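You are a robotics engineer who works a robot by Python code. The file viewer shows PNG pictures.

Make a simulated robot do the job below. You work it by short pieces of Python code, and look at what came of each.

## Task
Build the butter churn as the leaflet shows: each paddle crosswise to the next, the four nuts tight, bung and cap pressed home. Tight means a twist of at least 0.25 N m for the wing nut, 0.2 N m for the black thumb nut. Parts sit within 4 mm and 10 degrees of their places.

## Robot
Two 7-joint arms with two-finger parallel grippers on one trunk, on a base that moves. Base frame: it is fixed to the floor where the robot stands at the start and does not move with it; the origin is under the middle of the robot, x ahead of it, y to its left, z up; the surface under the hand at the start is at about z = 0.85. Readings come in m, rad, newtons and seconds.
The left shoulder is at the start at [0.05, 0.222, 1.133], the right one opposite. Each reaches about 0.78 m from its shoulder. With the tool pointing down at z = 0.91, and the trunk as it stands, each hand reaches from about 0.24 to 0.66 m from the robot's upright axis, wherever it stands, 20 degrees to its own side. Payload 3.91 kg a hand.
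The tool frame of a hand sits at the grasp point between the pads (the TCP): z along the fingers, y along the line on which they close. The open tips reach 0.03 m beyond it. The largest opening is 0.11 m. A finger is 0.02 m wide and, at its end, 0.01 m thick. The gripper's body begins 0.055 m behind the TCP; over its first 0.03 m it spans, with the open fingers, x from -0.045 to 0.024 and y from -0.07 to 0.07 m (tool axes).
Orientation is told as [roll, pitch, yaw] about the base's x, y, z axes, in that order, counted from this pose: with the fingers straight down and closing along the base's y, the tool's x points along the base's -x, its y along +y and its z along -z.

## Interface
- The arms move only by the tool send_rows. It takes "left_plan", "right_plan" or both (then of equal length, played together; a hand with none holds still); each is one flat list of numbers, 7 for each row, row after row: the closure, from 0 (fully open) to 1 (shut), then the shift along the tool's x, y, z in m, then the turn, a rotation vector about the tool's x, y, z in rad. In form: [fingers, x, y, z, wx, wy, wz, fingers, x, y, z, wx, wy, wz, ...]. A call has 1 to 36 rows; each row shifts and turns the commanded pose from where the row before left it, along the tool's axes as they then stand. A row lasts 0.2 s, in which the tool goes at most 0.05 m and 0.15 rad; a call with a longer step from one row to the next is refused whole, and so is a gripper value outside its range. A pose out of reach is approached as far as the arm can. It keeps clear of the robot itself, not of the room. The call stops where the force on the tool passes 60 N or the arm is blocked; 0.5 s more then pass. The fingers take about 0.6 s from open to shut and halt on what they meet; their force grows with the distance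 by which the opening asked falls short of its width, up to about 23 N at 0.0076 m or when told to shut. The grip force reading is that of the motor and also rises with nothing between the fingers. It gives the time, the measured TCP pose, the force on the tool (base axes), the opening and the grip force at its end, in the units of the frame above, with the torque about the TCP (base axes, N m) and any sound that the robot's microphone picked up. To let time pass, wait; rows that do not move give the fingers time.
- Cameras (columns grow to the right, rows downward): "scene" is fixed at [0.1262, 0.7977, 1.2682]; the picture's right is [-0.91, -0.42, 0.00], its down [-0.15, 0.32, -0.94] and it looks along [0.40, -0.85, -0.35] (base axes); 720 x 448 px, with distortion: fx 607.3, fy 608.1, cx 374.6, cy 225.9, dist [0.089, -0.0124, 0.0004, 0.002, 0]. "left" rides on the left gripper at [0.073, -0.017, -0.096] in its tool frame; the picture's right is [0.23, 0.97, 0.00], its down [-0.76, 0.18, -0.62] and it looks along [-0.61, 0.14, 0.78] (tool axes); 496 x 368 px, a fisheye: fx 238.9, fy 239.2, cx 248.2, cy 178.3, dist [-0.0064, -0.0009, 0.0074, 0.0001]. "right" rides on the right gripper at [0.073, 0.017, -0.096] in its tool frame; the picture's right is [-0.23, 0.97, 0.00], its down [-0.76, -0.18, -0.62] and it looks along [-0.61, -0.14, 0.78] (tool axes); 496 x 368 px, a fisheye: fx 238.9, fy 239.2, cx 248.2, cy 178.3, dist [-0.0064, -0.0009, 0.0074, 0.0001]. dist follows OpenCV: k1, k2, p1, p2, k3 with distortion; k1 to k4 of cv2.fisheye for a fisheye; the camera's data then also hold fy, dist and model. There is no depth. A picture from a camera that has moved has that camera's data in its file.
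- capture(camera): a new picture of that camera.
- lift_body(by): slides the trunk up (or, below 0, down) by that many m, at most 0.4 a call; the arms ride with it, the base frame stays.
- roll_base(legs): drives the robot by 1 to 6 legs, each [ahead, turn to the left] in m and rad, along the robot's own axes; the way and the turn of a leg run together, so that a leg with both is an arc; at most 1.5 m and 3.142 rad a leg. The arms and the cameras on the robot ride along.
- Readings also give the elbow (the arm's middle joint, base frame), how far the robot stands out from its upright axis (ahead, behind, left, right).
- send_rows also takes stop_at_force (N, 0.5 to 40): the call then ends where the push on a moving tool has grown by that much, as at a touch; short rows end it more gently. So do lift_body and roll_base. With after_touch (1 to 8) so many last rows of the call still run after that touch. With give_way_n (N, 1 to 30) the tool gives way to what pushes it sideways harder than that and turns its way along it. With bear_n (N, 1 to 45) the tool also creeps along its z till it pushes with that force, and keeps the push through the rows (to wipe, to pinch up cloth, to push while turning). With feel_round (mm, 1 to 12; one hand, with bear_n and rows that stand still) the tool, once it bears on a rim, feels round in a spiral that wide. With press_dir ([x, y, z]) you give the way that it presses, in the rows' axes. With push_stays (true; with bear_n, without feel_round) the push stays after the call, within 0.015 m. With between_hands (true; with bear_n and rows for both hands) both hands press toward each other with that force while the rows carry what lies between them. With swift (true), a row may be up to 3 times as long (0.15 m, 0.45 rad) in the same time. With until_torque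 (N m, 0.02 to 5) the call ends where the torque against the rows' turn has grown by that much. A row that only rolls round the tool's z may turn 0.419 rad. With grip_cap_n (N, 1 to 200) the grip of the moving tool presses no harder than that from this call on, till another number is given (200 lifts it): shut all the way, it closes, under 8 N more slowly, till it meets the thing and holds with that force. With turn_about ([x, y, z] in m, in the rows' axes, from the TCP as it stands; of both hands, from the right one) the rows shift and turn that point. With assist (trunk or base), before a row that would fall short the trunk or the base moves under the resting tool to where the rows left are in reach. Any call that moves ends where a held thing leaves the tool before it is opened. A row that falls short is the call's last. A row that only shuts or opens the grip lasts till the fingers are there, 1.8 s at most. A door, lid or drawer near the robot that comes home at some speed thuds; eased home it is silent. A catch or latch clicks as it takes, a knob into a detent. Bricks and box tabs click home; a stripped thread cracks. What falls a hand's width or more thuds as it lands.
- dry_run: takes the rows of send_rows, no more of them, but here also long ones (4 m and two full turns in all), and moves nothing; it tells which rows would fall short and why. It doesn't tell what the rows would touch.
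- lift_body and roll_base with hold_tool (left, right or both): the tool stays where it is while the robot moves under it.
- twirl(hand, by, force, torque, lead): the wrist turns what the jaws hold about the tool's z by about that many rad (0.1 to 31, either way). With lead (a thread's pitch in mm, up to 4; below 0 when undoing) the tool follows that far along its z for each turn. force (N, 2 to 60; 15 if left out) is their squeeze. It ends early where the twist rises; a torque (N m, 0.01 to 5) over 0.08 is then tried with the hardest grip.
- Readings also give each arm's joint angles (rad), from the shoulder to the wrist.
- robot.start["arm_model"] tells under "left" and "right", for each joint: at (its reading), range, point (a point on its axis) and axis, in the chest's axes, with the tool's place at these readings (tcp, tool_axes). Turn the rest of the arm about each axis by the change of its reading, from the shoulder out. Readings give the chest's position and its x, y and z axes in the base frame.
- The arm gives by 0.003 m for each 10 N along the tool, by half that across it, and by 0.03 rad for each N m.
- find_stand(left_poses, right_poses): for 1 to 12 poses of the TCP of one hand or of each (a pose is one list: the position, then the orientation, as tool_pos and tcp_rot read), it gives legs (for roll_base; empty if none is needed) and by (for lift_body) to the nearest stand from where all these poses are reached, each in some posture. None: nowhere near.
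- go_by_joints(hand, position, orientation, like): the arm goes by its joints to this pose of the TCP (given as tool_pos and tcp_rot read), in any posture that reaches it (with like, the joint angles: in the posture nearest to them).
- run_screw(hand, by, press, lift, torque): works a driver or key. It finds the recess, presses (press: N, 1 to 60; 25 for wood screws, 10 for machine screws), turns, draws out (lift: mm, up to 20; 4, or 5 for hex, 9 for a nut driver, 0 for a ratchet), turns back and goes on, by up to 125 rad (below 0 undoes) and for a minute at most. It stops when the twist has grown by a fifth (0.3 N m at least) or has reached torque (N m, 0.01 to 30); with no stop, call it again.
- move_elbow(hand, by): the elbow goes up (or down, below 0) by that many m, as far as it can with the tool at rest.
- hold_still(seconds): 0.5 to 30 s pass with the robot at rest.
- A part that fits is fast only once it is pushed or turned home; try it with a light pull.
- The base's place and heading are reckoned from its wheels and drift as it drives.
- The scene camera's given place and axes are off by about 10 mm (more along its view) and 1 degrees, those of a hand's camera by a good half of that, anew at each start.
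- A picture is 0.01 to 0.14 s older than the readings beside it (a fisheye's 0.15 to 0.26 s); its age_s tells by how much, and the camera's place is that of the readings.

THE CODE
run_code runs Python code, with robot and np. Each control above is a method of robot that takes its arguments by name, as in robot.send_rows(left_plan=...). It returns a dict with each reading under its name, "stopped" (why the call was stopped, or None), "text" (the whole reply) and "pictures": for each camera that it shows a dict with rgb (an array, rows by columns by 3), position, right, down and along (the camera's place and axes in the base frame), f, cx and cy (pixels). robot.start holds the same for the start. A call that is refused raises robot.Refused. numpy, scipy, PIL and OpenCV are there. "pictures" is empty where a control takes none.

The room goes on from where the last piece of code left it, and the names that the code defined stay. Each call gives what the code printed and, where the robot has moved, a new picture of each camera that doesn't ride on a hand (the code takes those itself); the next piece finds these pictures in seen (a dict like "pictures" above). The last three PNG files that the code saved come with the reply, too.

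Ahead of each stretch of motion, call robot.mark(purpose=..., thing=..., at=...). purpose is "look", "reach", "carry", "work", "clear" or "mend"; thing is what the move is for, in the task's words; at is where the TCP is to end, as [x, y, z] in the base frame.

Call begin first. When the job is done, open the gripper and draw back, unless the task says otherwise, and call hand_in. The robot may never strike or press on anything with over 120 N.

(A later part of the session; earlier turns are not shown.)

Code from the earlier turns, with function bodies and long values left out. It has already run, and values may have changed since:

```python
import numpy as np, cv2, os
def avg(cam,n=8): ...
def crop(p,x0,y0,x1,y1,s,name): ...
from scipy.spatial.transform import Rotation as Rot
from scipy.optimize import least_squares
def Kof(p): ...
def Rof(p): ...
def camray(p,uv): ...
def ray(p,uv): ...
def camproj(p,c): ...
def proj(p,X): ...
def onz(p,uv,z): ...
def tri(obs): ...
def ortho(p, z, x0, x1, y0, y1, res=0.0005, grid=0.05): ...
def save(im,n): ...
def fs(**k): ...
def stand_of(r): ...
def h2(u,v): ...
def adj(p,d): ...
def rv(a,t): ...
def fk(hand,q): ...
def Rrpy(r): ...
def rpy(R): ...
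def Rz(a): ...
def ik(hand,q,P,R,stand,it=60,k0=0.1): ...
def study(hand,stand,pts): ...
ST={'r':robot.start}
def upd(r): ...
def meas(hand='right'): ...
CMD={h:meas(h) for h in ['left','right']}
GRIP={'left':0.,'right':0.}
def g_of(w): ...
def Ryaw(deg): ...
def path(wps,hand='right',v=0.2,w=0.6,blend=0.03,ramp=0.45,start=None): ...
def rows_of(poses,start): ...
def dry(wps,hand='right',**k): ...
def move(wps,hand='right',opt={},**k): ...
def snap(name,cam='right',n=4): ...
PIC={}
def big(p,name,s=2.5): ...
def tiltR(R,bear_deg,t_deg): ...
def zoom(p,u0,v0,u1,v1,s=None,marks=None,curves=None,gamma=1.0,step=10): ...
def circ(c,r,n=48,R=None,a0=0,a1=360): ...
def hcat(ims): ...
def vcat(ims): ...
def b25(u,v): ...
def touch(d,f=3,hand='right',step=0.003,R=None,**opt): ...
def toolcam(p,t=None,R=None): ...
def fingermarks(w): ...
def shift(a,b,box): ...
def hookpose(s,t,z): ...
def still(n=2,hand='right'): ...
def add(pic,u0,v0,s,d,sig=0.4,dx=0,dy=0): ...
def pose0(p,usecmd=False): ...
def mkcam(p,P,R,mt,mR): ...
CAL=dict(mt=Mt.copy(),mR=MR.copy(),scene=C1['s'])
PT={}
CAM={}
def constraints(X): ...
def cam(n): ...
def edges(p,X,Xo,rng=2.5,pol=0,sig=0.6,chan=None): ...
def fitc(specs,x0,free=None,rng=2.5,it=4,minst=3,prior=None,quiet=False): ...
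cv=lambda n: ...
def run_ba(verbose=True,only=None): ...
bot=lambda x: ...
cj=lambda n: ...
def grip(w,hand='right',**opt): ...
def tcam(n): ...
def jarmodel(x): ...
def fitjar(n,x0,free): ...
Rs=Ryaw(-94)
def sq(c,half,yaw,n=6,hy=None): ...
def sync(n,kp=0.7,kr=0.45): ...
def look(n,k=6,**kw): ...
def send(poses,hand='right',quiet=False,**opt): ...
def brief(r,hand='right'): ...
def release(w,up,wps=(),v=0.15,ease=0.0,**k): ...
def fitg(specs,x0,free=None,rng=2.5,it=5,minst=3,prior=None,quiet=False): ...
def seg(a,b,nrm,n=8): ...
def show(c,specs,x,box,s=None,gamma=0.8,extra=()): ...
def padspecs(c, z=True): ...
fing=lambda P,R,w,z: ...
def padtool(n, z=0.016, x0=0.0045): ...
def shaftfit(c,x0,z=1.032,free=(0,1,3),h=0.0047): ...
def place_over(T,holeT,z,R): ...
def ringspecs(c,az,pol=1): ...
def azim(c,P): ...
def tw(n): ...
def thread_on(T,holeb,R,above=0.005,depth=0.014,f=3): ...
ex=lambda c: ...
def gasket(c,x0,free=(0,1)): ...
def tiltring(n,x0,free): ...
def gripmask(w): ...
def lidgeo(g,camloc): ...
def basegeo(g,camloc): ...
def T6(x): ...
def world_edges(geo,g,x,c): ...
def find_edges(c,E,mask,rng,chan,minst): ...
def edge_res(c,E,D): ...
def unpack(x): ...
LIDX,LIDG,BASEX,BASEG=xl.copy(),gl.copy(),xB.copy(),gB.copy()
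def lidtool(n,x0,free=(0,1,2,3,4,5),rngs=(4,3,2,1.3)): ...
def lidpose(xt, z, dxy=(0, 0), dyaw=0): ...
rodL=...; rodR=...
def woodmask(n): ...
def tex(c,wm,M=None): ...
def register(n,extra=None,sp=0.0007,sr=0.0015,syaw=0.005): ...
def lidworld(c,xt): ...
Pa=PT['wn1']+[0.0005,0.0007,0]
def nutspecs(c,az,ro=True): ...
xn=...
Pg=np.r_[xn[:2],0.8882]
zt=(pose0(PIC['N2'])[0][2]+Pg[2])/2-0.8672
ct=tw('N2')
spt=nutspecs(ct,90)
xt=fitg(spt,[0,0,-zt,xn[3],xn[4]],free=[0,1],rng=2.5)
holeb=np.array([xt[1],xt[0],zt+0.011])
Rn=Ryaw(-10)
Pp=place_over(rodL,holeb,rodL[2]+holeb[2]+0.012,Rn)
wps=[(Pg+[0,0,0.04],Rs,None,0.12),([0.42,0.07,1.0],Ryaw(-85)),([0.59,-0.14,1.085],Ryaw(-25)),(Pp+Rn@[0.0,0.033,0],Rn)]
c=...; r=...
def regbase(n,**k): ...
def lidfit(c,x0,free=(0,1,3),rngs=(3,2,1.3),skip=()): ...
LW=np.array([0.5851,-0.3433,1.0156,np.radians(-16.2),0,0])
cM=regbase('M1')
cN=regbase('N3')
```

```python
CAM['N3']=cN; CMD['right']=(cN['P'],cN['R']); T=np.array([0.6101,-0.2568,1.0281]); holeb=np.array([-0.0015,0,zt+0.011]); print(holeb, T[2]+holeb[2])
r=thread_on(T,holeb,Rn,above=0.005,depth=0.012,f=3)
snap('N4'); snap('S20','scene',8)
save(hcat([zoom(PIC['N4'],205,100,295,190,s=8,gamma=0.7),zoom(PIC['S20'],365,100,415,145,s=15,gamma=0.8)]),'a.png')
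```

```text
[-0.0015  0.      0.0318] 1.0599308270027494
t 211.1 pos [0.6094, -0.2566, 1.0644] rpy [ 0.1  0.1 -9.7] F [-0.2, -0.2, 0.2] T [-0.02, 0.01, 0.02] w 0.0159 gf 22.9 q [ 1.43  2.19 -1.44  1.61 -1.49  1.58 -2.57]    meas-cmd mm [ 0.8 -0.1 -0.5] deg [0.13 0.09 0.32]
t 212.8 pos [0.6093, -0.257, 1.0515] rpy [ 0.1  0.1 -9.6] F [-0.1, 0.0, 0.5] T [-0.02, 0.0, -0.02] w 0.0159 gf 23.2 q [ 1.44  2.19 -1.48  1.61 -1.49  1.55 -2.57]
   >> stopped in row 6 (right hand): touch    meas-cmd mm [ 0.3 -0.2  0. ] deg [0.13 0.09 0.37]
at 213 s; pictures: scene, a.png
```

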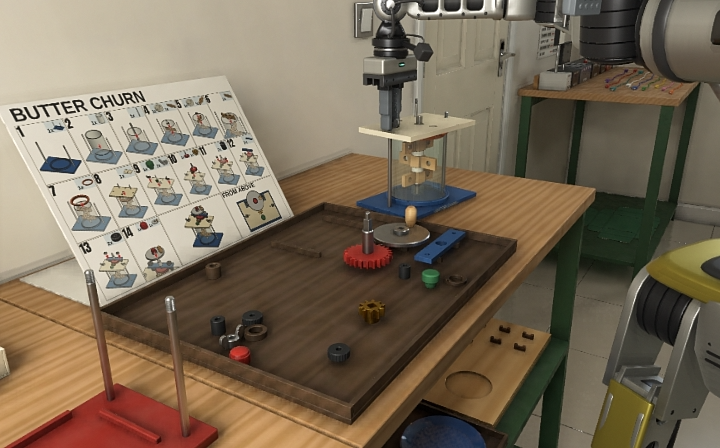

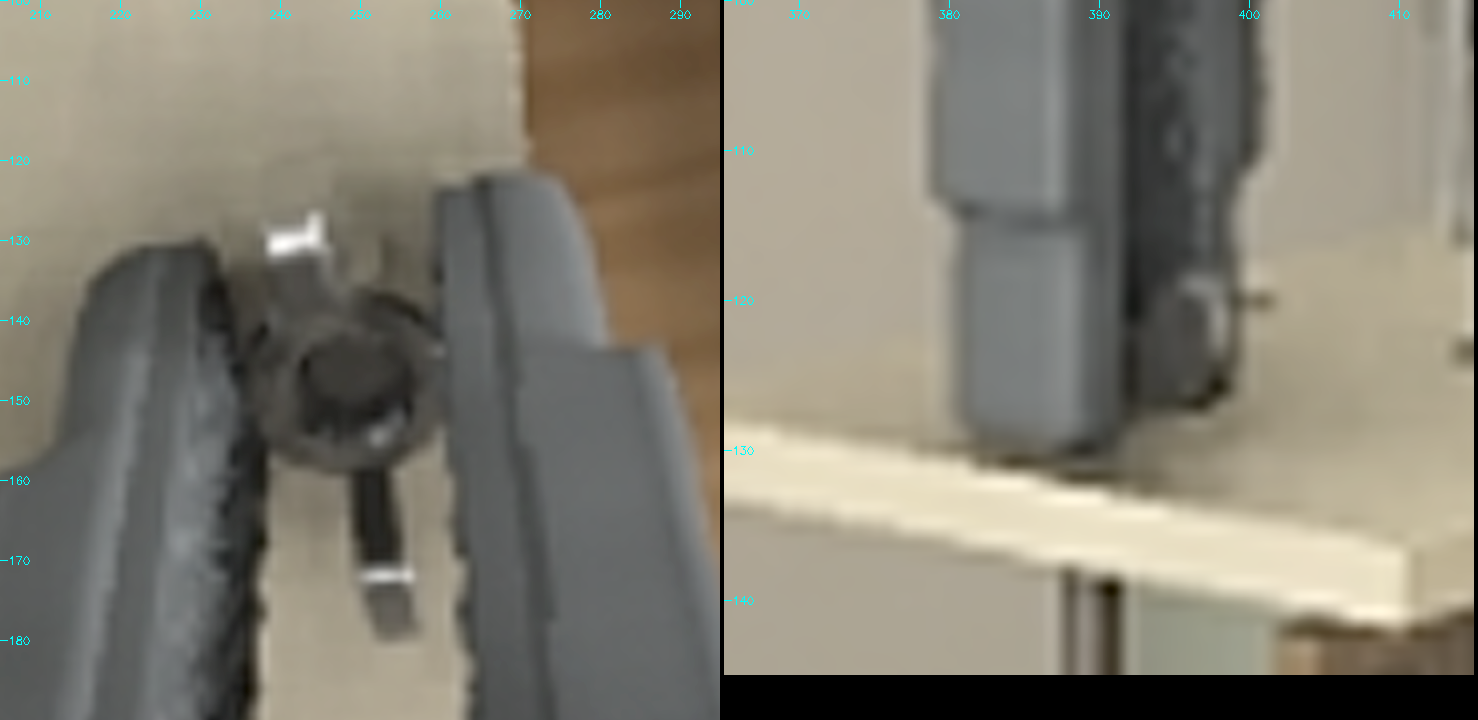

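```python
robot.mark(purpose='work',thing='wing nut',at=[0.610,-0.257,1.048])
def spin(total,step=0.3,about=(0,0,0),g=1.0,dz=0.0,tail=0,**opt):
    n=int(np.ceil(abs(total)/step)); rows=[]
    wts=np.ones(n)
    if n>=5: wts=np.r_[0.5,np.ones(n-1),0.5]
    wts=wts/wts.sum()
    for w_ in wts: rows+=[g,0,0,dz*w_,0,0,total*w_]
    rows+=[g,0,0,0,0,0,0]*tail
    P,R=CMD['right']; q0=ST['r']['right_joint angles'][6]; z0=meas()[0][2]
    if np.linalg.norm(about)>0: opt['turn_about']=[float(a) for a in about]
    r=upd(robot.send_rows(right_plan=[float(v) for v in rows],**opt)); GRIP['right']=g
    Pm,Rm=meas(); a=np.array(about,float)
    if r['stopped']:
        yaw=rpy(Rm)[2]; R2=Rz(yaw-rpy(R)[2])@R
    else: R2=R@Rz(total)
    P2=P+R@a-R2@a+[0,0,-dz]
    if r['stopped'] or 'bear_n' in opt: P2[2]=Pm[2]
    CMD['right']=(P2,R2); brief(r)
    print('\n    turned',round(r['right_joint angles'][6]-q0,2),'dz mm',round((Pm[2]-z0)*1e3,1),'meas-cmd',np.round((Pm-P2)*1e3,1))
    return r
r=spin(5.2,0.3,about=(-0.0015,0,0),bear_n=4,until_torque=0.15)
snap('N5'); snap('S21','scene',8)
save(hcat([zoom(PIC['N5'],205,100,295,190,s=8,gamma=0.7),zoom(PIC['S21'],365,100,415,145,s=15,gamma=0.8)]),'a.png')
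```

```text
t 217.0 pos [0.6098, -0.2569, 1.0504] rpy [ 0.2 -0.5 52.1] F [-0.8, 2.3, 3.7] T [0.09, -0.06, 0.04] w 0.0159 gf 23.2 q [ 0.74  2.26 -1.35  1.61 -1.04  1.13  2.49]
    turned 5.06 dz mm -1.1 meas-cmd [0.3 1.3 0. ]
at 217 s; pictures: scene, a.png
```

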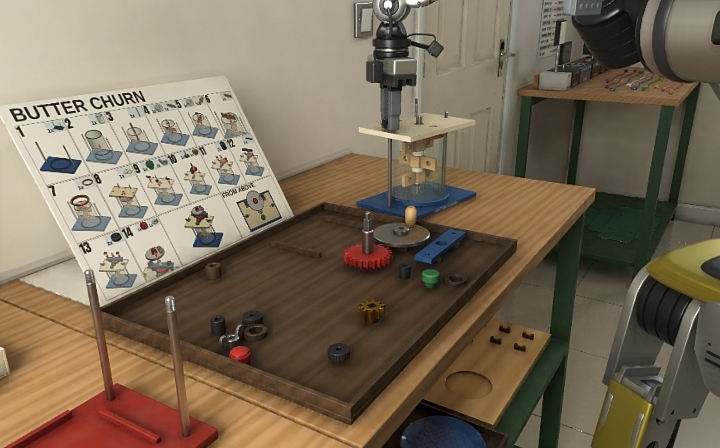

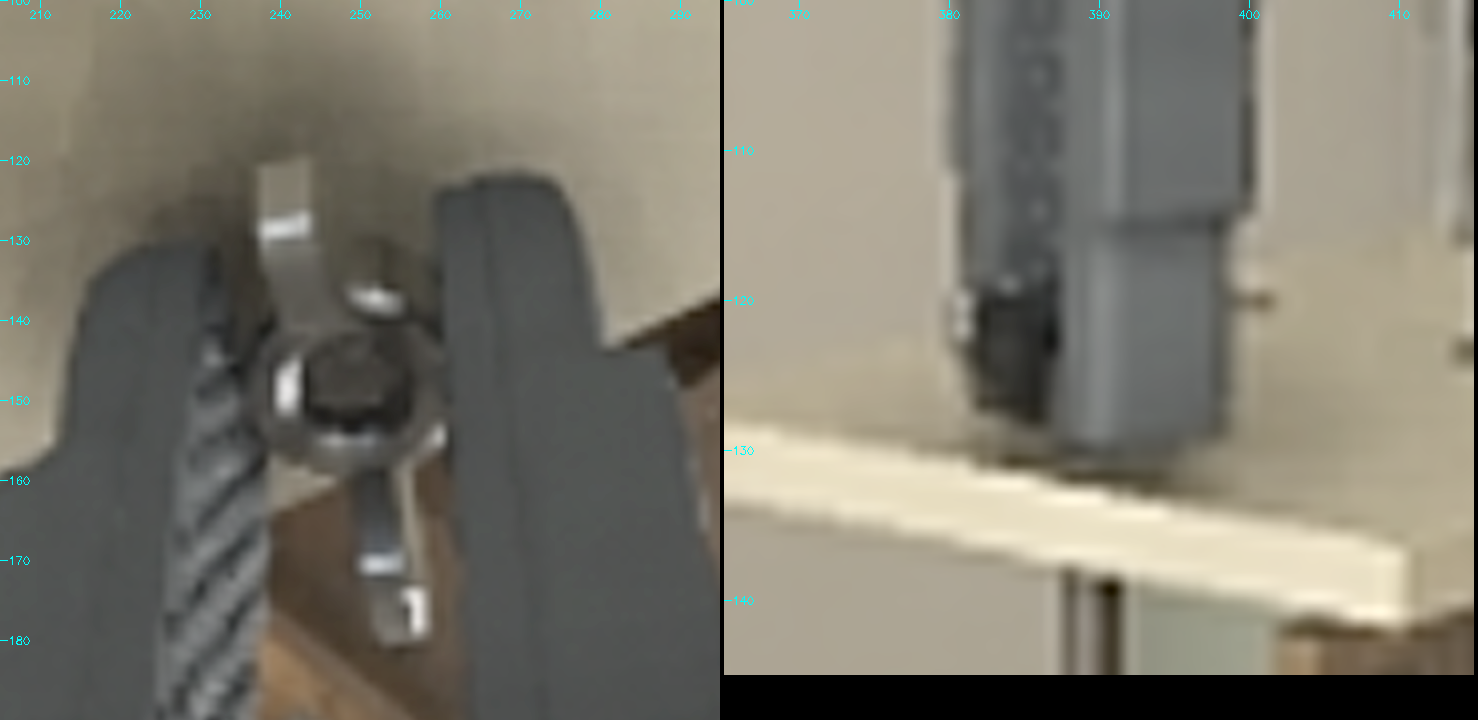

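```python
def back(angle,wopen,axis,z,wclose=0.0):
    P,R=CMD['right']; n=int(np.ceil(angle/0.39)); g=g_of(wopen); Pn=np.array([axis[0],axis[1],z]); ps=[(P,R,g)]
    if np.linalg.norm(Pn-P)>1e-4: ps.append((Pn,R,g))
    w_=np.r_[0.6,np.ones(n-1),0.6]; cum=np.cumsum(w_)/w_.sum()
    ps+=[(Pn,R@Rz(-angle*s),g) for s in cum]; ps.append((Pn,ps[-1][1],g_of(wclose)))
    rows=np.array(rows_of(ps,CMD['right'])).reshape(-1,7); rows[np.abs(rows)<1e-9]=0
    r=upd(robot.send_rows(right_plan=[float(v) for v in rows.ravel()])); GRIP['right']=g_of(wclose); CMD['right']=(Pn,ps[-1][1]); brief(r); print(); return r
P,R=CMD['right']; CMD['right']=(P-[0,0,0.001],R)   # the push stood about 1 mm deep
axis=np.array([0.6101,-0.2564]); zc=1.0508
for k in range(3):
    r=back(np.pi,0.052,axis,zc)
    if r['stopped'] or not 0.014<r['right_grip_width']<0.018: break
    r=spin(np.pi,0.3 if k<2 else 0.22,dz=0.0006,until_torque=0.12); zc=CMD['right'][0][2]
    if r['stopped']: break
snap('N6'); snap('S22','scene',8)
save(hcat([zoom(PIC['N6'],205,100,295,190,s=8,gamma=0.7),zoom(PIC['S22'],365,100,415,145,s=15,gamma=0.8)]),'a.png')
```

```text
t 221.2 pos [0.6112, -0.2554, 1.0481] rpy [   0.1   -0.2 -127.6] F [-1.2, -0.3, 0.5] T [0.03, -0.02, -0.01] w 0.0159 gf 23.1 q [ 1.12  2.21 -1.41  1.61 -1.31  1.36 -0.54]
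t 224.0 pos [0.6099, -0.2567, 1.0482] rpy [-0.1 -0.1 52.1] F [0.5, -0.1, -0.5] T [0.01, 0.03, 0.02] w 0.0159 gf 23.1 q [ 0.74  2.26 -1.35  1.61 -1.04  1.12  2.5 ]
    turned 3.04 dz mm 0.1 meas-cmd [-0.2 -0.3 -2. ]
t 227.7 pos [0.6097, -0.2567, 1.0481] rpy [  -0.1    0.1 -127.5] F [-1.7, 1.0, -0.7] T [-0.01, 0.02, -0.02] w 0.0159 gf 23.1 q [ 1.13  2.21 -1.41  1.61 -1.31  1.37 -0.54]
t 230.5 pos [0.6089, -0.2576, 1.0485] rpy [ 0.1  0.2 52.1] F [-2.9, -2.1, 0.3] T [-0.03, -0.03, 0.02] w 0.0159 gf 22.6 q [ 0.75  2.25 -1.35  1.61 -1.06  1.13  2.51]
    turned 3.06 dz mm 0.4 meas-cmd [-1.2 -1.2 -1.1]
t 234.0 pos [0.6108, -0.2562, 1.0472] rpy [  -0.1   -0.2 -127.3] F [-0.7, 0.8, 0.4] T [0.04, 0.04, 0.0] w 0.0159 gf 23.0 q [ 1.11  2.21 -1.41  1.61 -1.31  1.36 -0.55]
t 238.2 pos [0.6106, -0.2574, 1.0465] rpy [ 0.  -0.2 52.7] F [-1.6, 0.9, 0.1] T [-0.04, -0.07, -0.08] w 0.0159 gf 22.8 q [ 0.76  2.25 -1.36  1.61 -1.06  1.13  2.5 ]
    turned 3.05 dz mm -0.7 meas-cmd [ 0.5 -1.  -2.5]
at 238 s; pictures: scene, a.png
```

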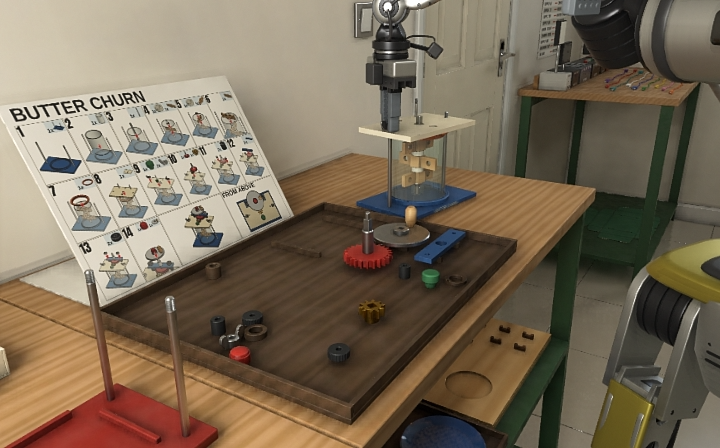

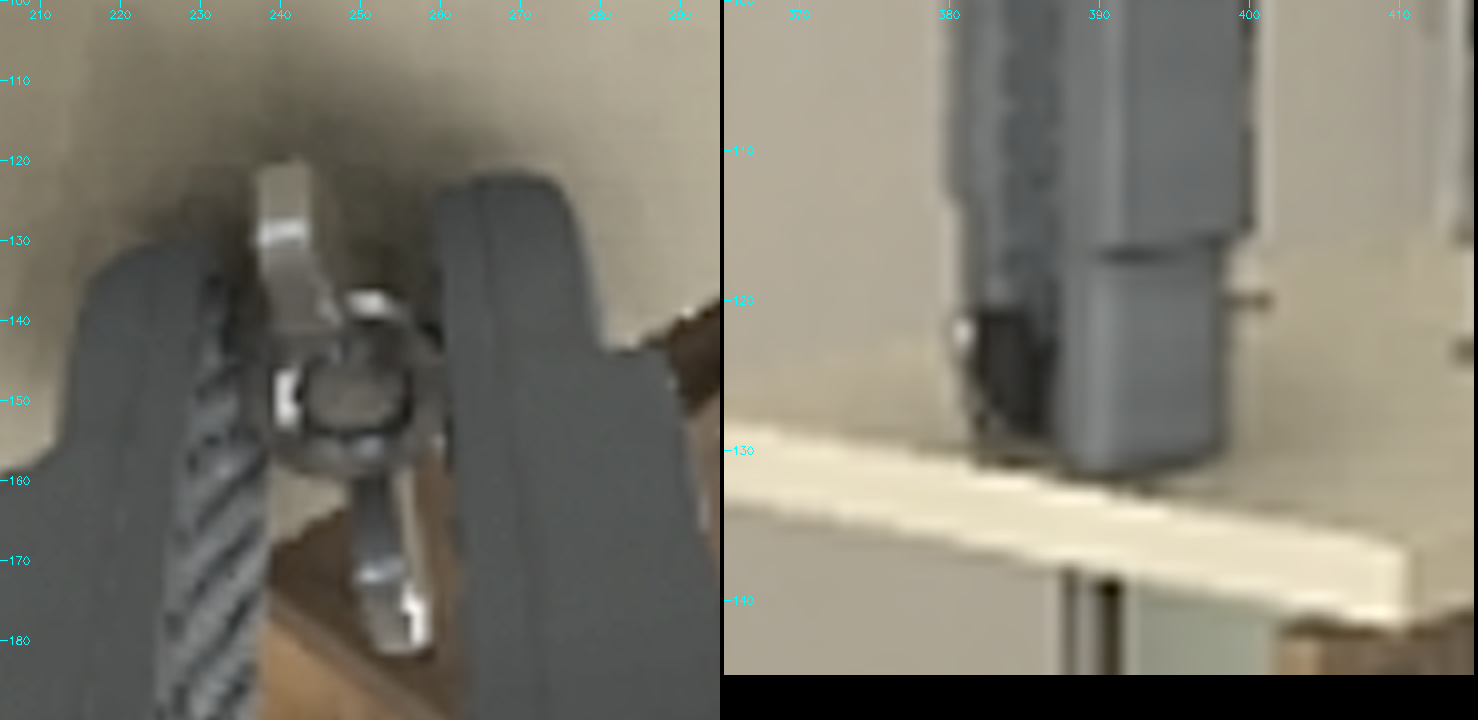

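```python
P,R=CMD['right']; CMD['right']=(np.r_[P[:2],1.0469],R); axis=np.array([0.6101,-0.2564])+[-0.0003,0.0]
r=back(np.pi,0.052,axis,1.0488)
r=spin(np.pi,0.15,dz=0.0005,until_torque=0.2); print(r['text'][-420:])
snap('N7'); snap('S23','scene',8)
save(hcat([zoom(PIC['N7'],205,100,295,190,s=8,gamma=0.7),zoom(PIC['S23'],365,100,415,145,s=15,gamma=0.8)]),'a.png')
```

```text
t 242.9 pos [0.6101, -0.2576, 1.0498] rpy [  -0.2    0.1 -127.5] F [0.6, -0.5, 2.1] T [0.03, 0.05, 0.03] w 0.0159 gf 22.5 q [ 1.14  2.21 -1.41  1.61 -1.32  1.38 -0.54]
t 247.7 pos [0.6091, -0.2583, 1.0506] rpy [-0.1 -0.1 52.5] F [1.0, -0.4, -0.9] T [-0.03, -0.04, 0.06] w 0.0159 gf 22.1 q [ 0.75  2.26 -1.35  1.61 -1.06  1.13  2.5 ]
    turned 3.05 dz mm 0.8 meas-cmd [-0.7 -1.9  2.3]
joint angles: [0.752, 2.255, -1.349, 1.613, -1.058, 1.134, 2.503]
right_elbow: [0.3513, -0.314, 1.3546]
right joints allow a turn about the tool's z of: [1.92, -5.585]
trunk travel left (down, up): [-0.465, 0.018]
robot x, y, heading: [-0.0028, -0.0032, 0.978]
stands out: [0.492, 0.293, 0.418, 0.707]
chest position: [-0.0001, 0.0003, 1.2227]
chest axes: [[0.5581, 0.8298, 0.0], [-0.8298, 0.5581, 0.0], [0.0, 0.0, 1.0]]
at 248 s; pictures: scene, a.png
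```

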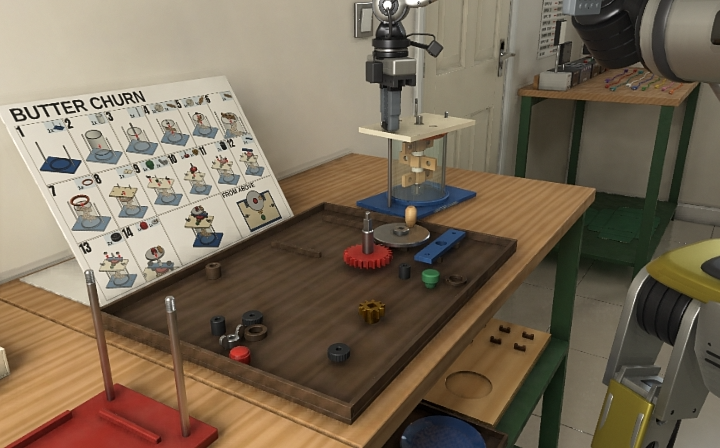

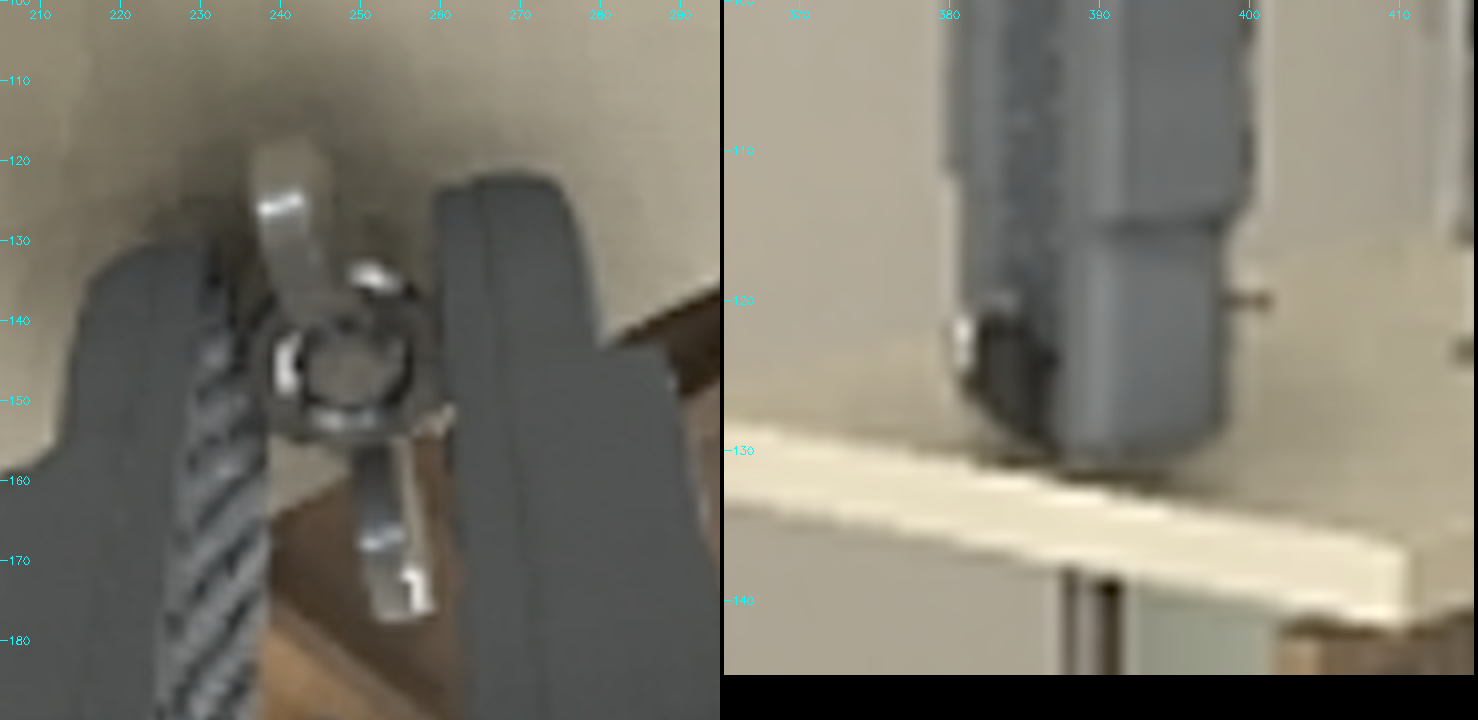

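```python
P,R=CMD['right']; CMD['right']=(P+[-0.0003,-0.0008,0.0015],R)
r=back(np.pi,0.052,axis,1.0492)
r=spin(np.pi,0.15,dz=0.0005,until_torque=0.2)
snap('N8'); snap('S24','scene',8)
save(hcat([zoom(PIC['N8'],205,100,295,190,s=8,gamma=0.7),zoom(PIC['S24'],365,100,415,145,s=15,gamma=0.8)]),'a.png')
```

```text
t 251.2 pos [0.6102, -0.256, 1.0504] rpy [  -0.1    0.2 -127.3] F [0.8, -0.5, -0.1] T [-0.01, -0.03, 0.04] w 0.0159 gf 23.1 q [ 1.14  2.21 -1.41  1.61 -1.32  1.37 -0.54]
t 256.0 pos [0.6099, -0.2573, 1.0492] rpy [ 0.1  0.3 52.3] F [-1.0, -3.6, -1.0] T [-0.04, 0.0, 0.02] w 0.0159 gf 23.2 q [ 0.78  2.25 -1.35  1.61 -1.08  1.15  2.52]
    turned 3.06 dz mm -1.2 meas-cmd [ 0.1 -0.9  0.5]
at 256 s; pictures: scene, a.png
```

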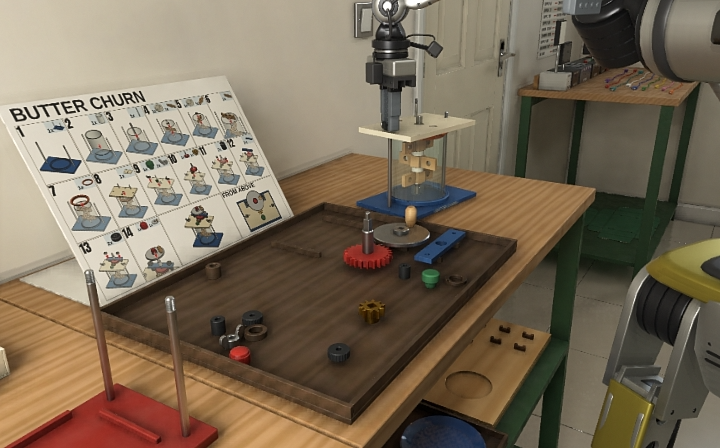

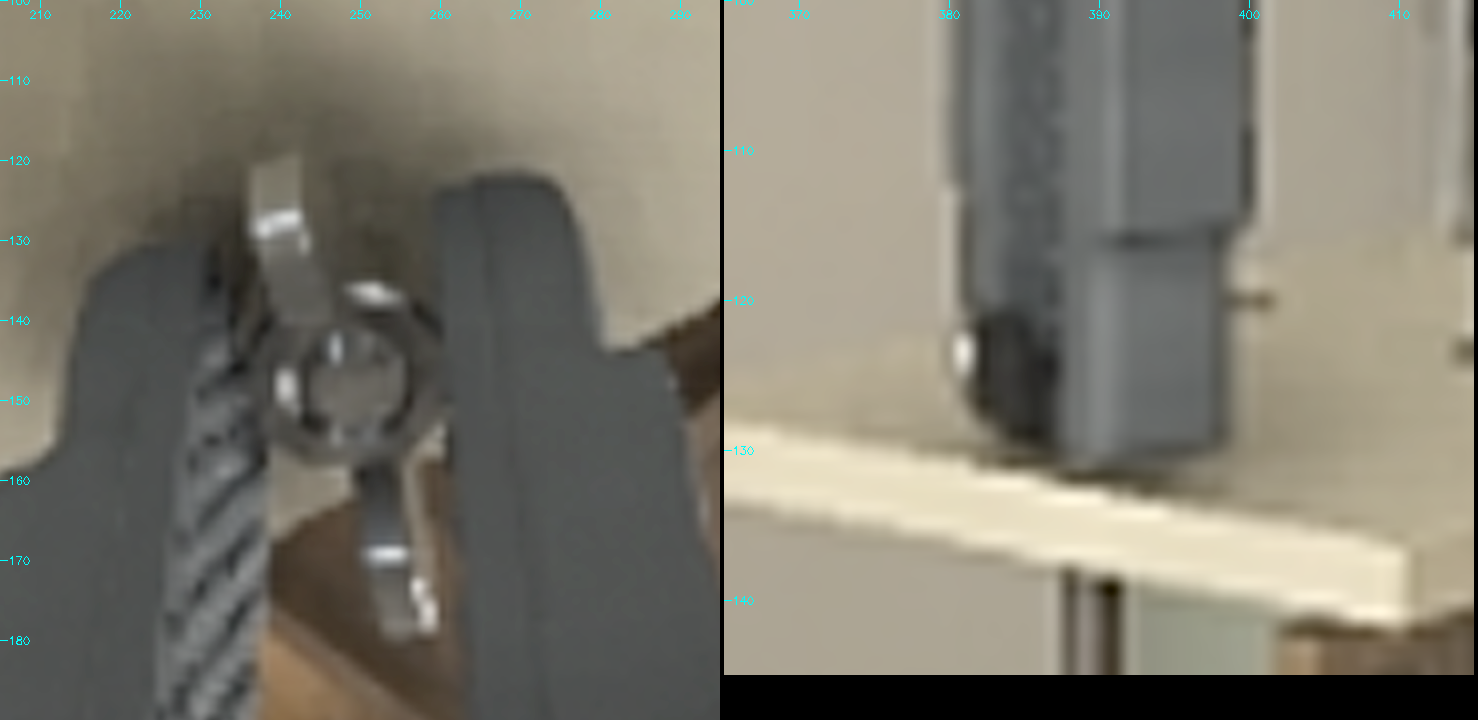

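```python
axis=axis+[0,-0.0003]
for k in range(2):
    r=back(np.pi,0.052,axis,1.0490)
    r=spin(np.pi,0.15,dz=0.0004,until_torque=0.2)
    if r['stopped'] or r['right_wrist_torque'][2]>0.1: break
snap('N9'); snap('S25','scene',8)
save(hcat([zoom(PIC['N9'],205,100,295,190,s=8,gamma=0.7),zoom(PIC['S25'],365,100,415,145,s=15,gamma=0.8)]),'a.png')
```

```text
t 259.5 pos [0.6108, -0.2562, 1.0494] rpy [  -0.3    0.1 -127.4] F [-0.7, 0.7, -0.5] T [0.03, 0.05, 0.05] w 0.0159 gf 23.6 q [ 1.15  2.2  -1.42  1.61 -1.32  1.37 -0.55]
t 264.3 pos [0.61, -0.2566, 1.0483] rpy [ 0.   0.1 52.5] F [-0.6, -3.2, 0.6] T [-0.1, 0.04, 0.08] w 0.0159 gf 23.4 q [ 0.77  2.25 -1.35  1.61 -1.08  1.15  2.51]
    turned 3.06 dz mm -1.1 meas-cmd [ 0.2  0.1 -0.3]
t 268.0 pos [0.6104, -0.2563, 1.0493] rpy [   0.1   -0.2 -127.1] F [0.3, 0.6, -0.5] T [0.05, 0.05, 0.01] w 0.0159 gf 22.7 q [ 1.14  2.2  -1.42  1.61 -1.32  1.37 -0.54]
t 272.8 pos [0.6109, -0.2551, 1.0509] rpy [ 0.1 -0.2 52.5] F [0.1, -0.4, 0.2] T [0.04, 0.0, -0.07] w 0.0151 gf 23.5 q [ 0.8   2.24 -1.36  1.61 -1.09  1.16  2.52]
    turned 3.06 dz mm 1.6 meas-cmd [1.1 1.6 2.3]
at 273 s; pictures: scene, a.png
```

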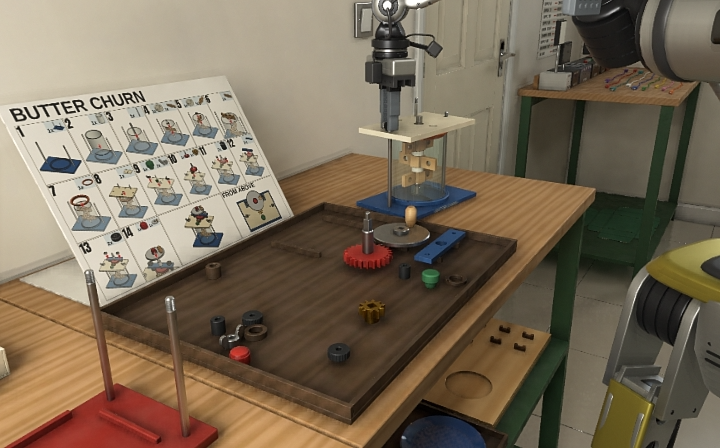

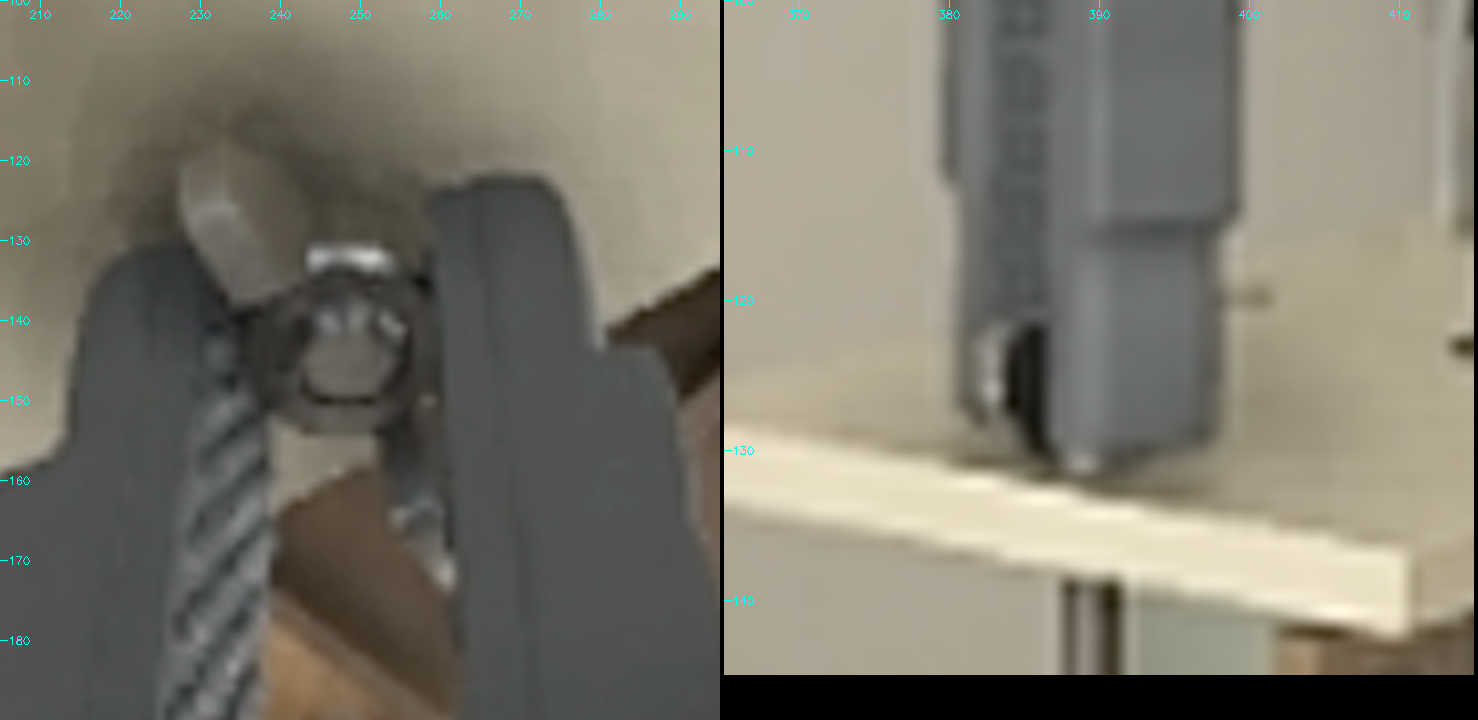

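```python
save(vcat([zoom(PIC['S21'],345,95,490,150,s=9,gamma=0.9),zoom(PIC['S25'],345,95,490,150,s=9,gamma=0.9)]),'a.png')
for a in['S22','S23','S24','S25']:
    print(a,[shift(PIC['S21'],PIC[a],b)[0] for b in[(354,121,372,138),(402,132,420,146),(462,114,480,130),(352,195,372,212)]])
```

```text
S22 [array([-0.006, -0.01 ]), array([-0.013, -0.006]), array([-0.027,  0.001]), array([-0.014, -0.002])]
S23 [array([0.003, 0.006]), array([-0.017, -0.021]), array([0.028, 0.021]), array([0.016, 0.019])]
S24 [array([0.009, 0.003]), array([ 0.011, -0.003]), array([-0.015, -0.013]), array([0.011, 0.008])]
S25 [array([0.052, 0.409]), array([-0.022,  0.391]), array([ 0.019, -0.915]), array([0.021, 0.03 ])]
at 273 s; pictures: a.png
```

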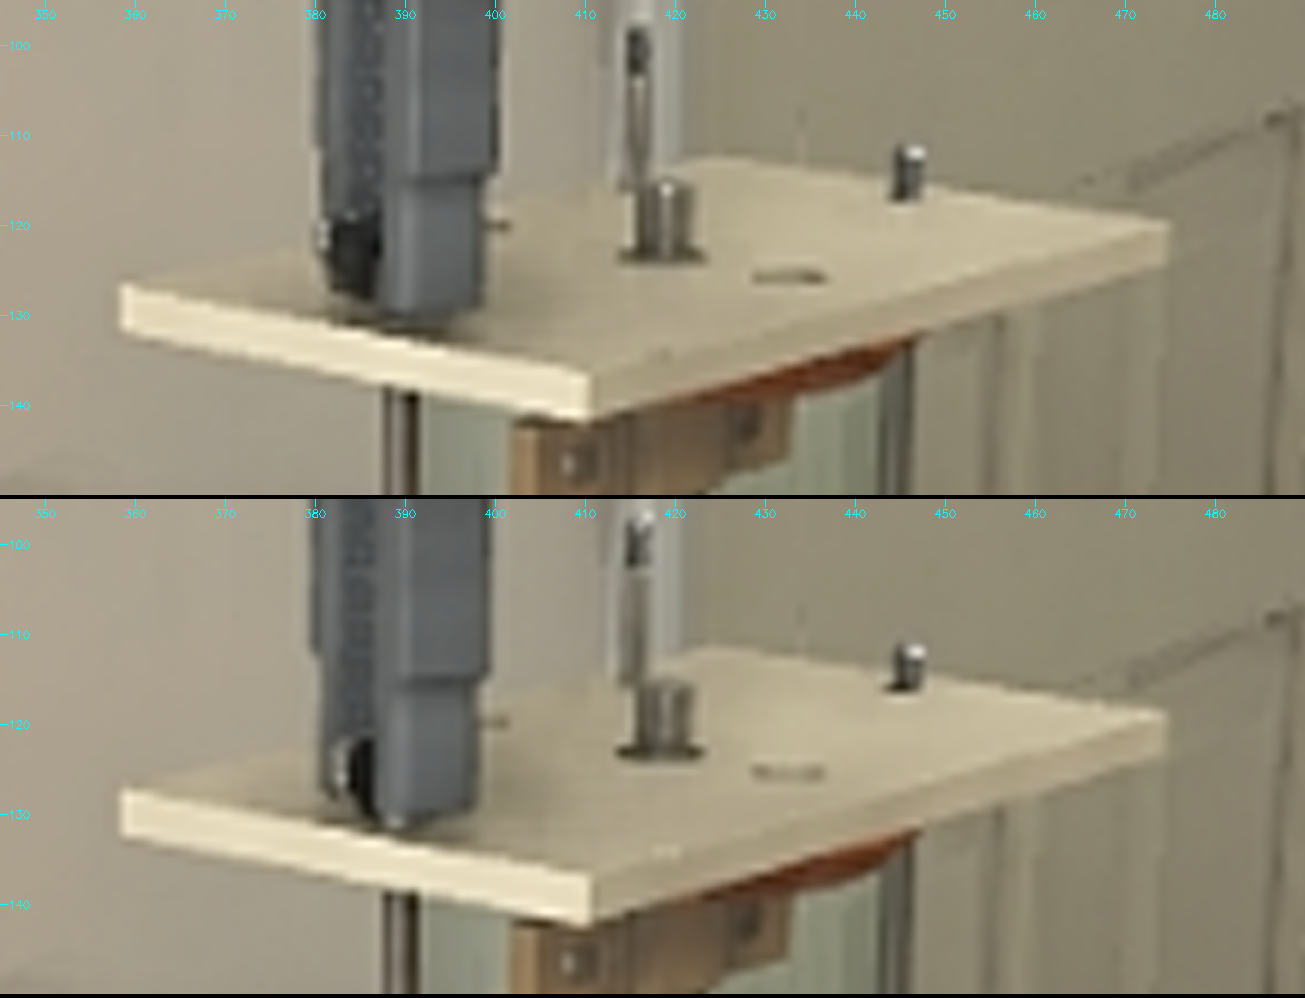

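```python
def lidshift(n):
    snap(n,'scene',8); o=[]
    for b in[(354,121,372,138),(402,132,420,146),(462,114,480,130)]:
        try: o.append(shift(PIC['S21'],PIC[n],b)[0])
        except Exception as e: o.append(None)
    print('lid corners px (back-left, front-left, front-right)',o)
r=spin(-2.6,0.3,dz=-0.0005); lidshift('S26')
```

```text
t 275.2 pos [0.61, -0.2576, 1.0511] rpy [  -0.2   -0.2 -158.3] F [-3.2, -0.9, -0.3] T [-0.02, 0.15, -0.02] w 0.015 gf 22.7 q [ 1.12  2.21 -1.41  1.61 -1.31  1.36 -0.01]
    turned -2.53 dz mm 0.2 meas-cmd [ 0.2 -0.9  2. ]
lid corners px (back-left, front-left, front-right) [array([ 0.007, -0.02 ]), array([-0.021, -0.039]), array([ 0.066, -0.017])]
at 275 s; pictures: scene
```

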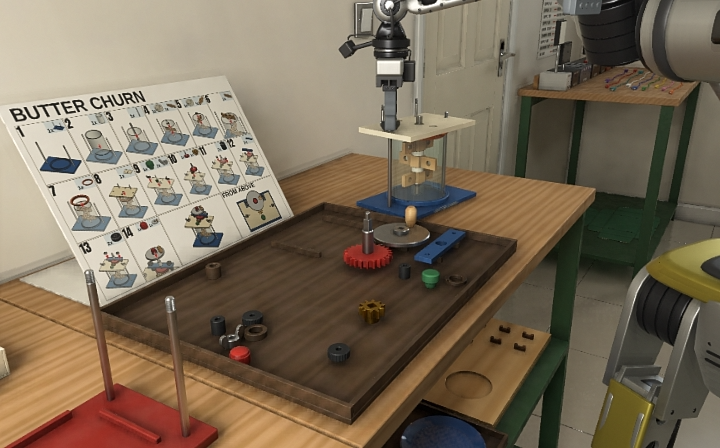

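```python
P,R=CMD['right']; CMD['right']=(P+[0,0,0.0015],R)
robot.mark(purpose='reach',thing='second wing nut',at=[0.567,0.288,0.888])
Pa=PT['wn2']+[0.0003,0.0,0]
r=release(0.028,0.035,[([0.605,-0.19,1.10],Ryaw(-148)),([0.575,0.23,1.0],Rs),([Pa[0],Pa[1],0.92],Rs)],v=0.2); c=look('O1',8)
sp=nutspecs(c,86); xn=fitg(sp,[*Pa,0.008,0.0047],free=[0,1],rng=3); Pg=np.r_[xn[:2],0.8885]
save(show(c,sp,xn,(180,60,320,190),s=7,gamma=0.6,extra=[fing(Pg,Rs,0.022,0.868)]),'a.png')
```

```text
t 279.8 pos [0.5597, 0.2887, 0.9202] rpy [ -0.1  -0.1 -93.3] F [-0.5, -0.2, 0.2] T [-0.01, 0.0, 0.0] w 0.0283 gf 0.1 q [ 1.13  0.65 -1.12  1.09 -1.95  1.56 -0.18]    meas-cmd mm [-7.5  0.6  0.2] deg [-0.11  0.12  0.72]
fit [0.5676 0.2896 0.8672 0.008  0.0047] n 42 med px 0.29
at 280 s; pictures: scene, a.png
```

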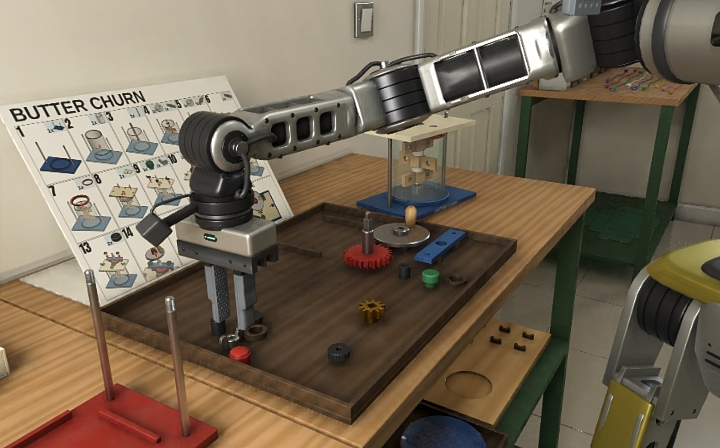

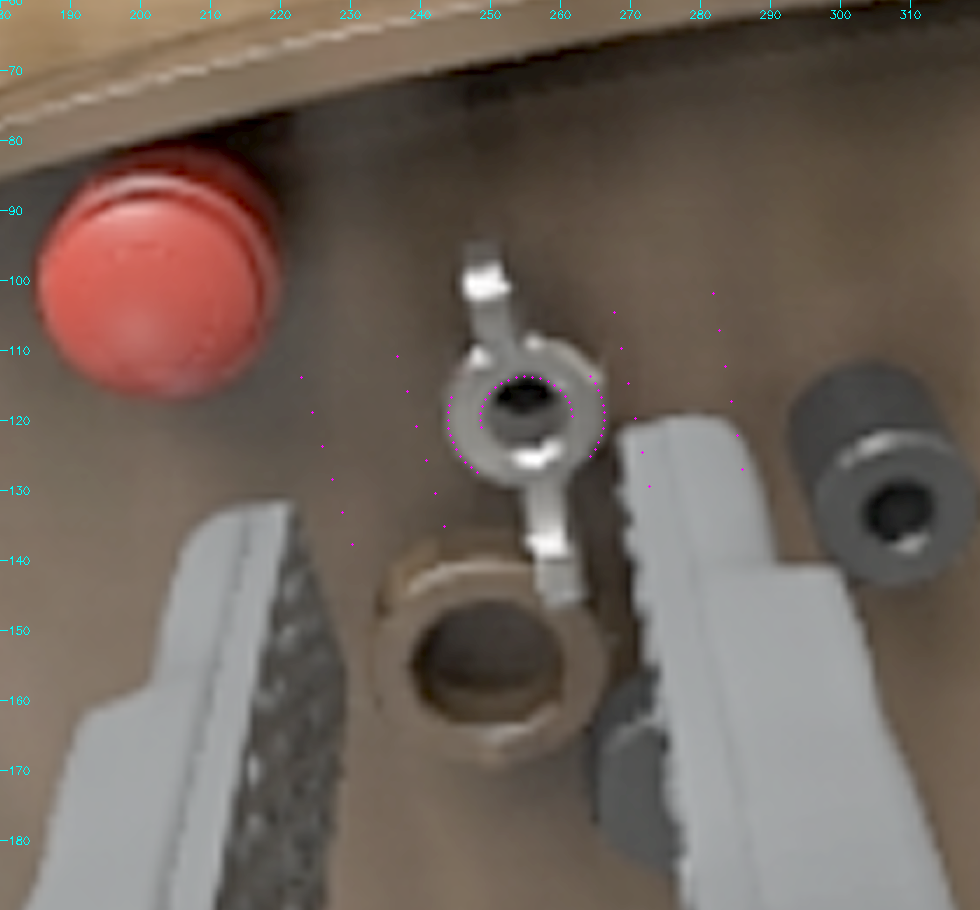

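```python
def sync(n,kp=0.7,kr=0.45):
    p=PIC[n]; P,R=pose0(p); Pk,Rk=CMD['right']; w=Rot.from_matrix(R@Rk.T).as_rotvec()
    if np.linalg.norm(P-Pk)>0.0022: kp=max(kp,0.95)
    if np.linalg.norm(w)>0.006: kr=max(kr,0.85)
    P2=Pk+kp*(P-Pk); R2=Rot.from_rotvec(kr*w).as_matrix()@Rk
    CMD['right']=(P2,R2); CAM[n]=mkcam(p,P2,R2,CAL['mt'],CAL['mR']); return CAM[n]
c=sync('O1',1.0,1.0); sp=nutspecs(c,86); xn=fitg(sp,[*onz(c,(255.2,119.5),0.8672),0.008,0.0047],free=[0,1],rng=2); Pg=np.r_[xn[:2],0.8885]
r=move([(Pg+[0,0,0.018],Rs,0.023),(Pg,Rs,0.022)],v=0.07,ramp=0.35)
r=grip(0); snap('O2'); zt=(pose0(PIC['O2'])[0][2]+Pg[2])/2-0.8672
ct=tw('O2'); spt=nutspecs(ct,90); xt=fitg(spt,[0,0,-zt,xn[3],xn[4]],free=[0,1],rng=2.5)
robot.mark(purpose='carry',thing='second wing nut',at=[0.560,-0.430,1.052])
holeb=np.array([xt[1],xt[0],zt+0.011]); Rn=Ryaw(-28)
Pp=place_over(rodR,holeb,rodR[2]+holeb[2]+0.012,Rn)
wps=[(Pg+[0,0,0.04],Rs,None,0.12),([0.565,0.22,1.0],Rs),([0.555,-0.15,1.095],Ryaw(-50)),([0.565,-0.35,1.095],Rn),(Pp+Rn@[0.0,0.033,0],Rn)]
r=dry(wps)
if 'every row' in r['text'] and 0.013<ST['r']['right_grip_width']<0.019:
    r=move(wps); c=look('O3',8); cN=regbase('O3'); ct3=tw('O3')
    save(hcat([show(ct,spt,xt,(220,105,280,185),s=8,gamma=0.6),zoom(cN,170,100,280,185,s=8,gamma=0.9,curves=[proj(cN,circ(rodR,0.0038,24))]+[proj(ct3,s[1](xt,0)) for s in spt])]),'a.png')
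```

```text
fit [0.5653 0.2895 0.8672 0.008  0.0047] n 42 med px 0.3
t 281.3 pos [0.5671, 0.2881, 0.8877] rpy [  0.    0.1 -94.1] F [-0.7, 0.6, 0.1] T [0.01, -0.02, 0.01] w 0.0221 gf 0.0 q [ 1.09  0.62 -1.13  1.   -1.97  1.48 -0.2 ]    meas-cmd mm [ 1.8 -1.4 -0.8] deg [ 0.06 -0.   -0.08]
t 281.9 pos [0.5672, 0.2881, 0.8876] rpy [  0.1   0.1 -94.1] F [-0.1, -0.6, -0.4] T [-0.01, -0.02, 0.0] w 0.0162 gf 23.4 q [ 1.09  0.62 -1.13  1.   -1.97  1.48 -0.2 ]    meas-cmd mm [ 1.9 -1.4 -0.9] deg [ 0.05 -0.12 -0.08]
fit [-0.0011 -0.0023 -0.0212  0.008   0.0047] n 26 med px 0.22
24 rows; every row is in reach
t 287.0 pos [0.5744, -0.4008, 1.0695] rpy [  0.2   0.  -28. ] F [0.3, -0.6, -0.2] T [0.01, -0.01, -0.03] w 0.0162 gf 23.1 q [ 1.29  2.38 -1.51  1.35 -1.34  1.48 -2.71]    meas-cmd mm [ 0.5 -1.9 -2.8] deg [ 0.2  -0.11  0.04]
O3 n 9190 corr 0.977 mm [0.32 1.87 0.3 ] deg [ 0.16 -0.05  0.04] sd [0.22 0.36 0.13] [0.05 0.04 0.03]
at 287 s; pictures: scene, a.png
```

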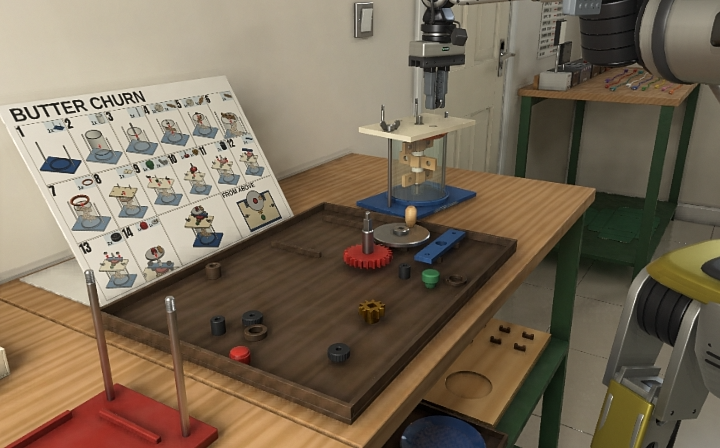

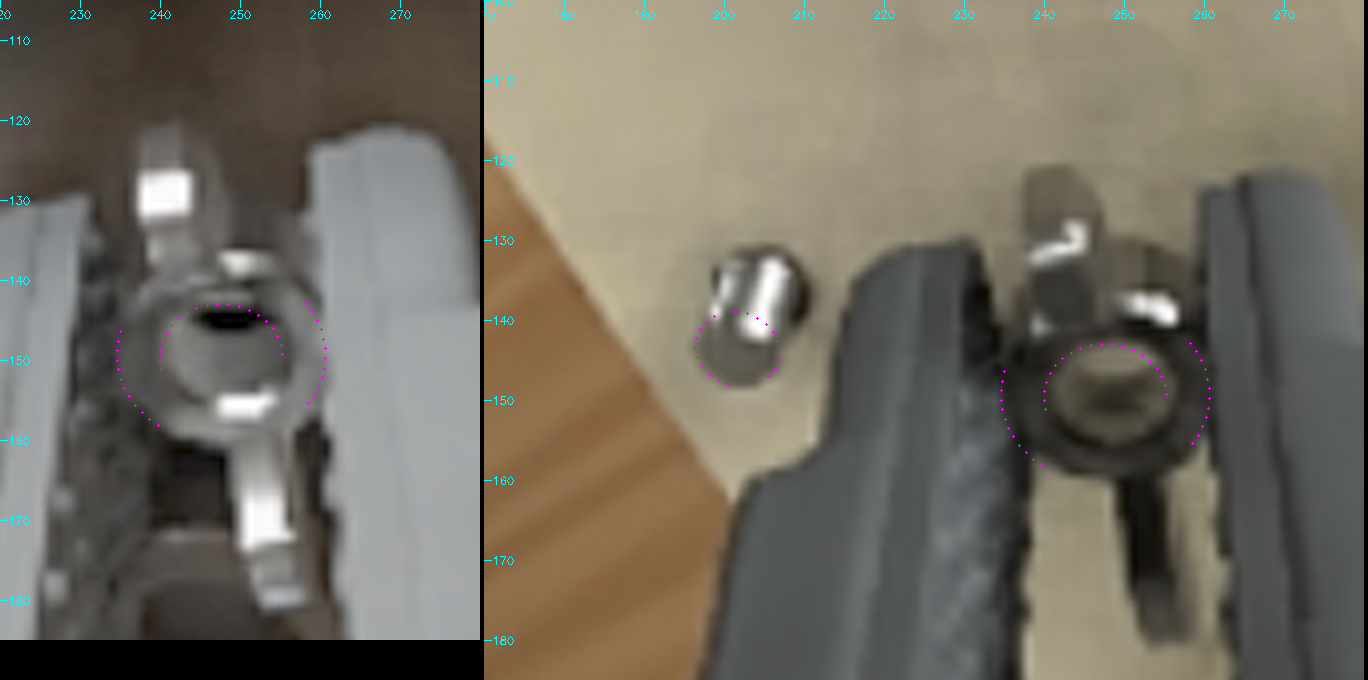

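```python
r=upd(robot.hold_still(seconds=0.5)); brief(r); print()
c=look('O4',8); cO=regbase('O4'); print(cN['P'],cO['P'],c['P'],shift(PIC['O3'],PIC['O4'],(150,90,215,160)))
save(zoom(cO,182,122,222,157,s=16,gamma=1.1,curves=[proj(cO,circ(rodR,0.0038,24))]),'a.png')
```

```text
t 287.5 pos [0.5745, -0.4006, 1.0696] rpy [  0.2   0.  -28. ] F [-0.4, -0.3, -0.6] T [0.02, 0.02, -0.02] w 0.0162 gf 23.0 q [ 1.29  2.38 -1.51  1.35 -1.34  1.48 -2.71]
O4 n 9415 corr 0.971 mm [0.45 0.77 0.67] deg [ 0.01 -0.07  0.02] sd [0.22 0.34 0.13] [0.04 0.04 0.03]
[ 0.5743 -0.3989  1.0698] [ 0.5745 -0.3999  1.0701] [ 0.574  -0.4007  1.0694] (array([ 0.755, -1.371]), 0.983)
at 288 s; pictures: scene, a.png
```

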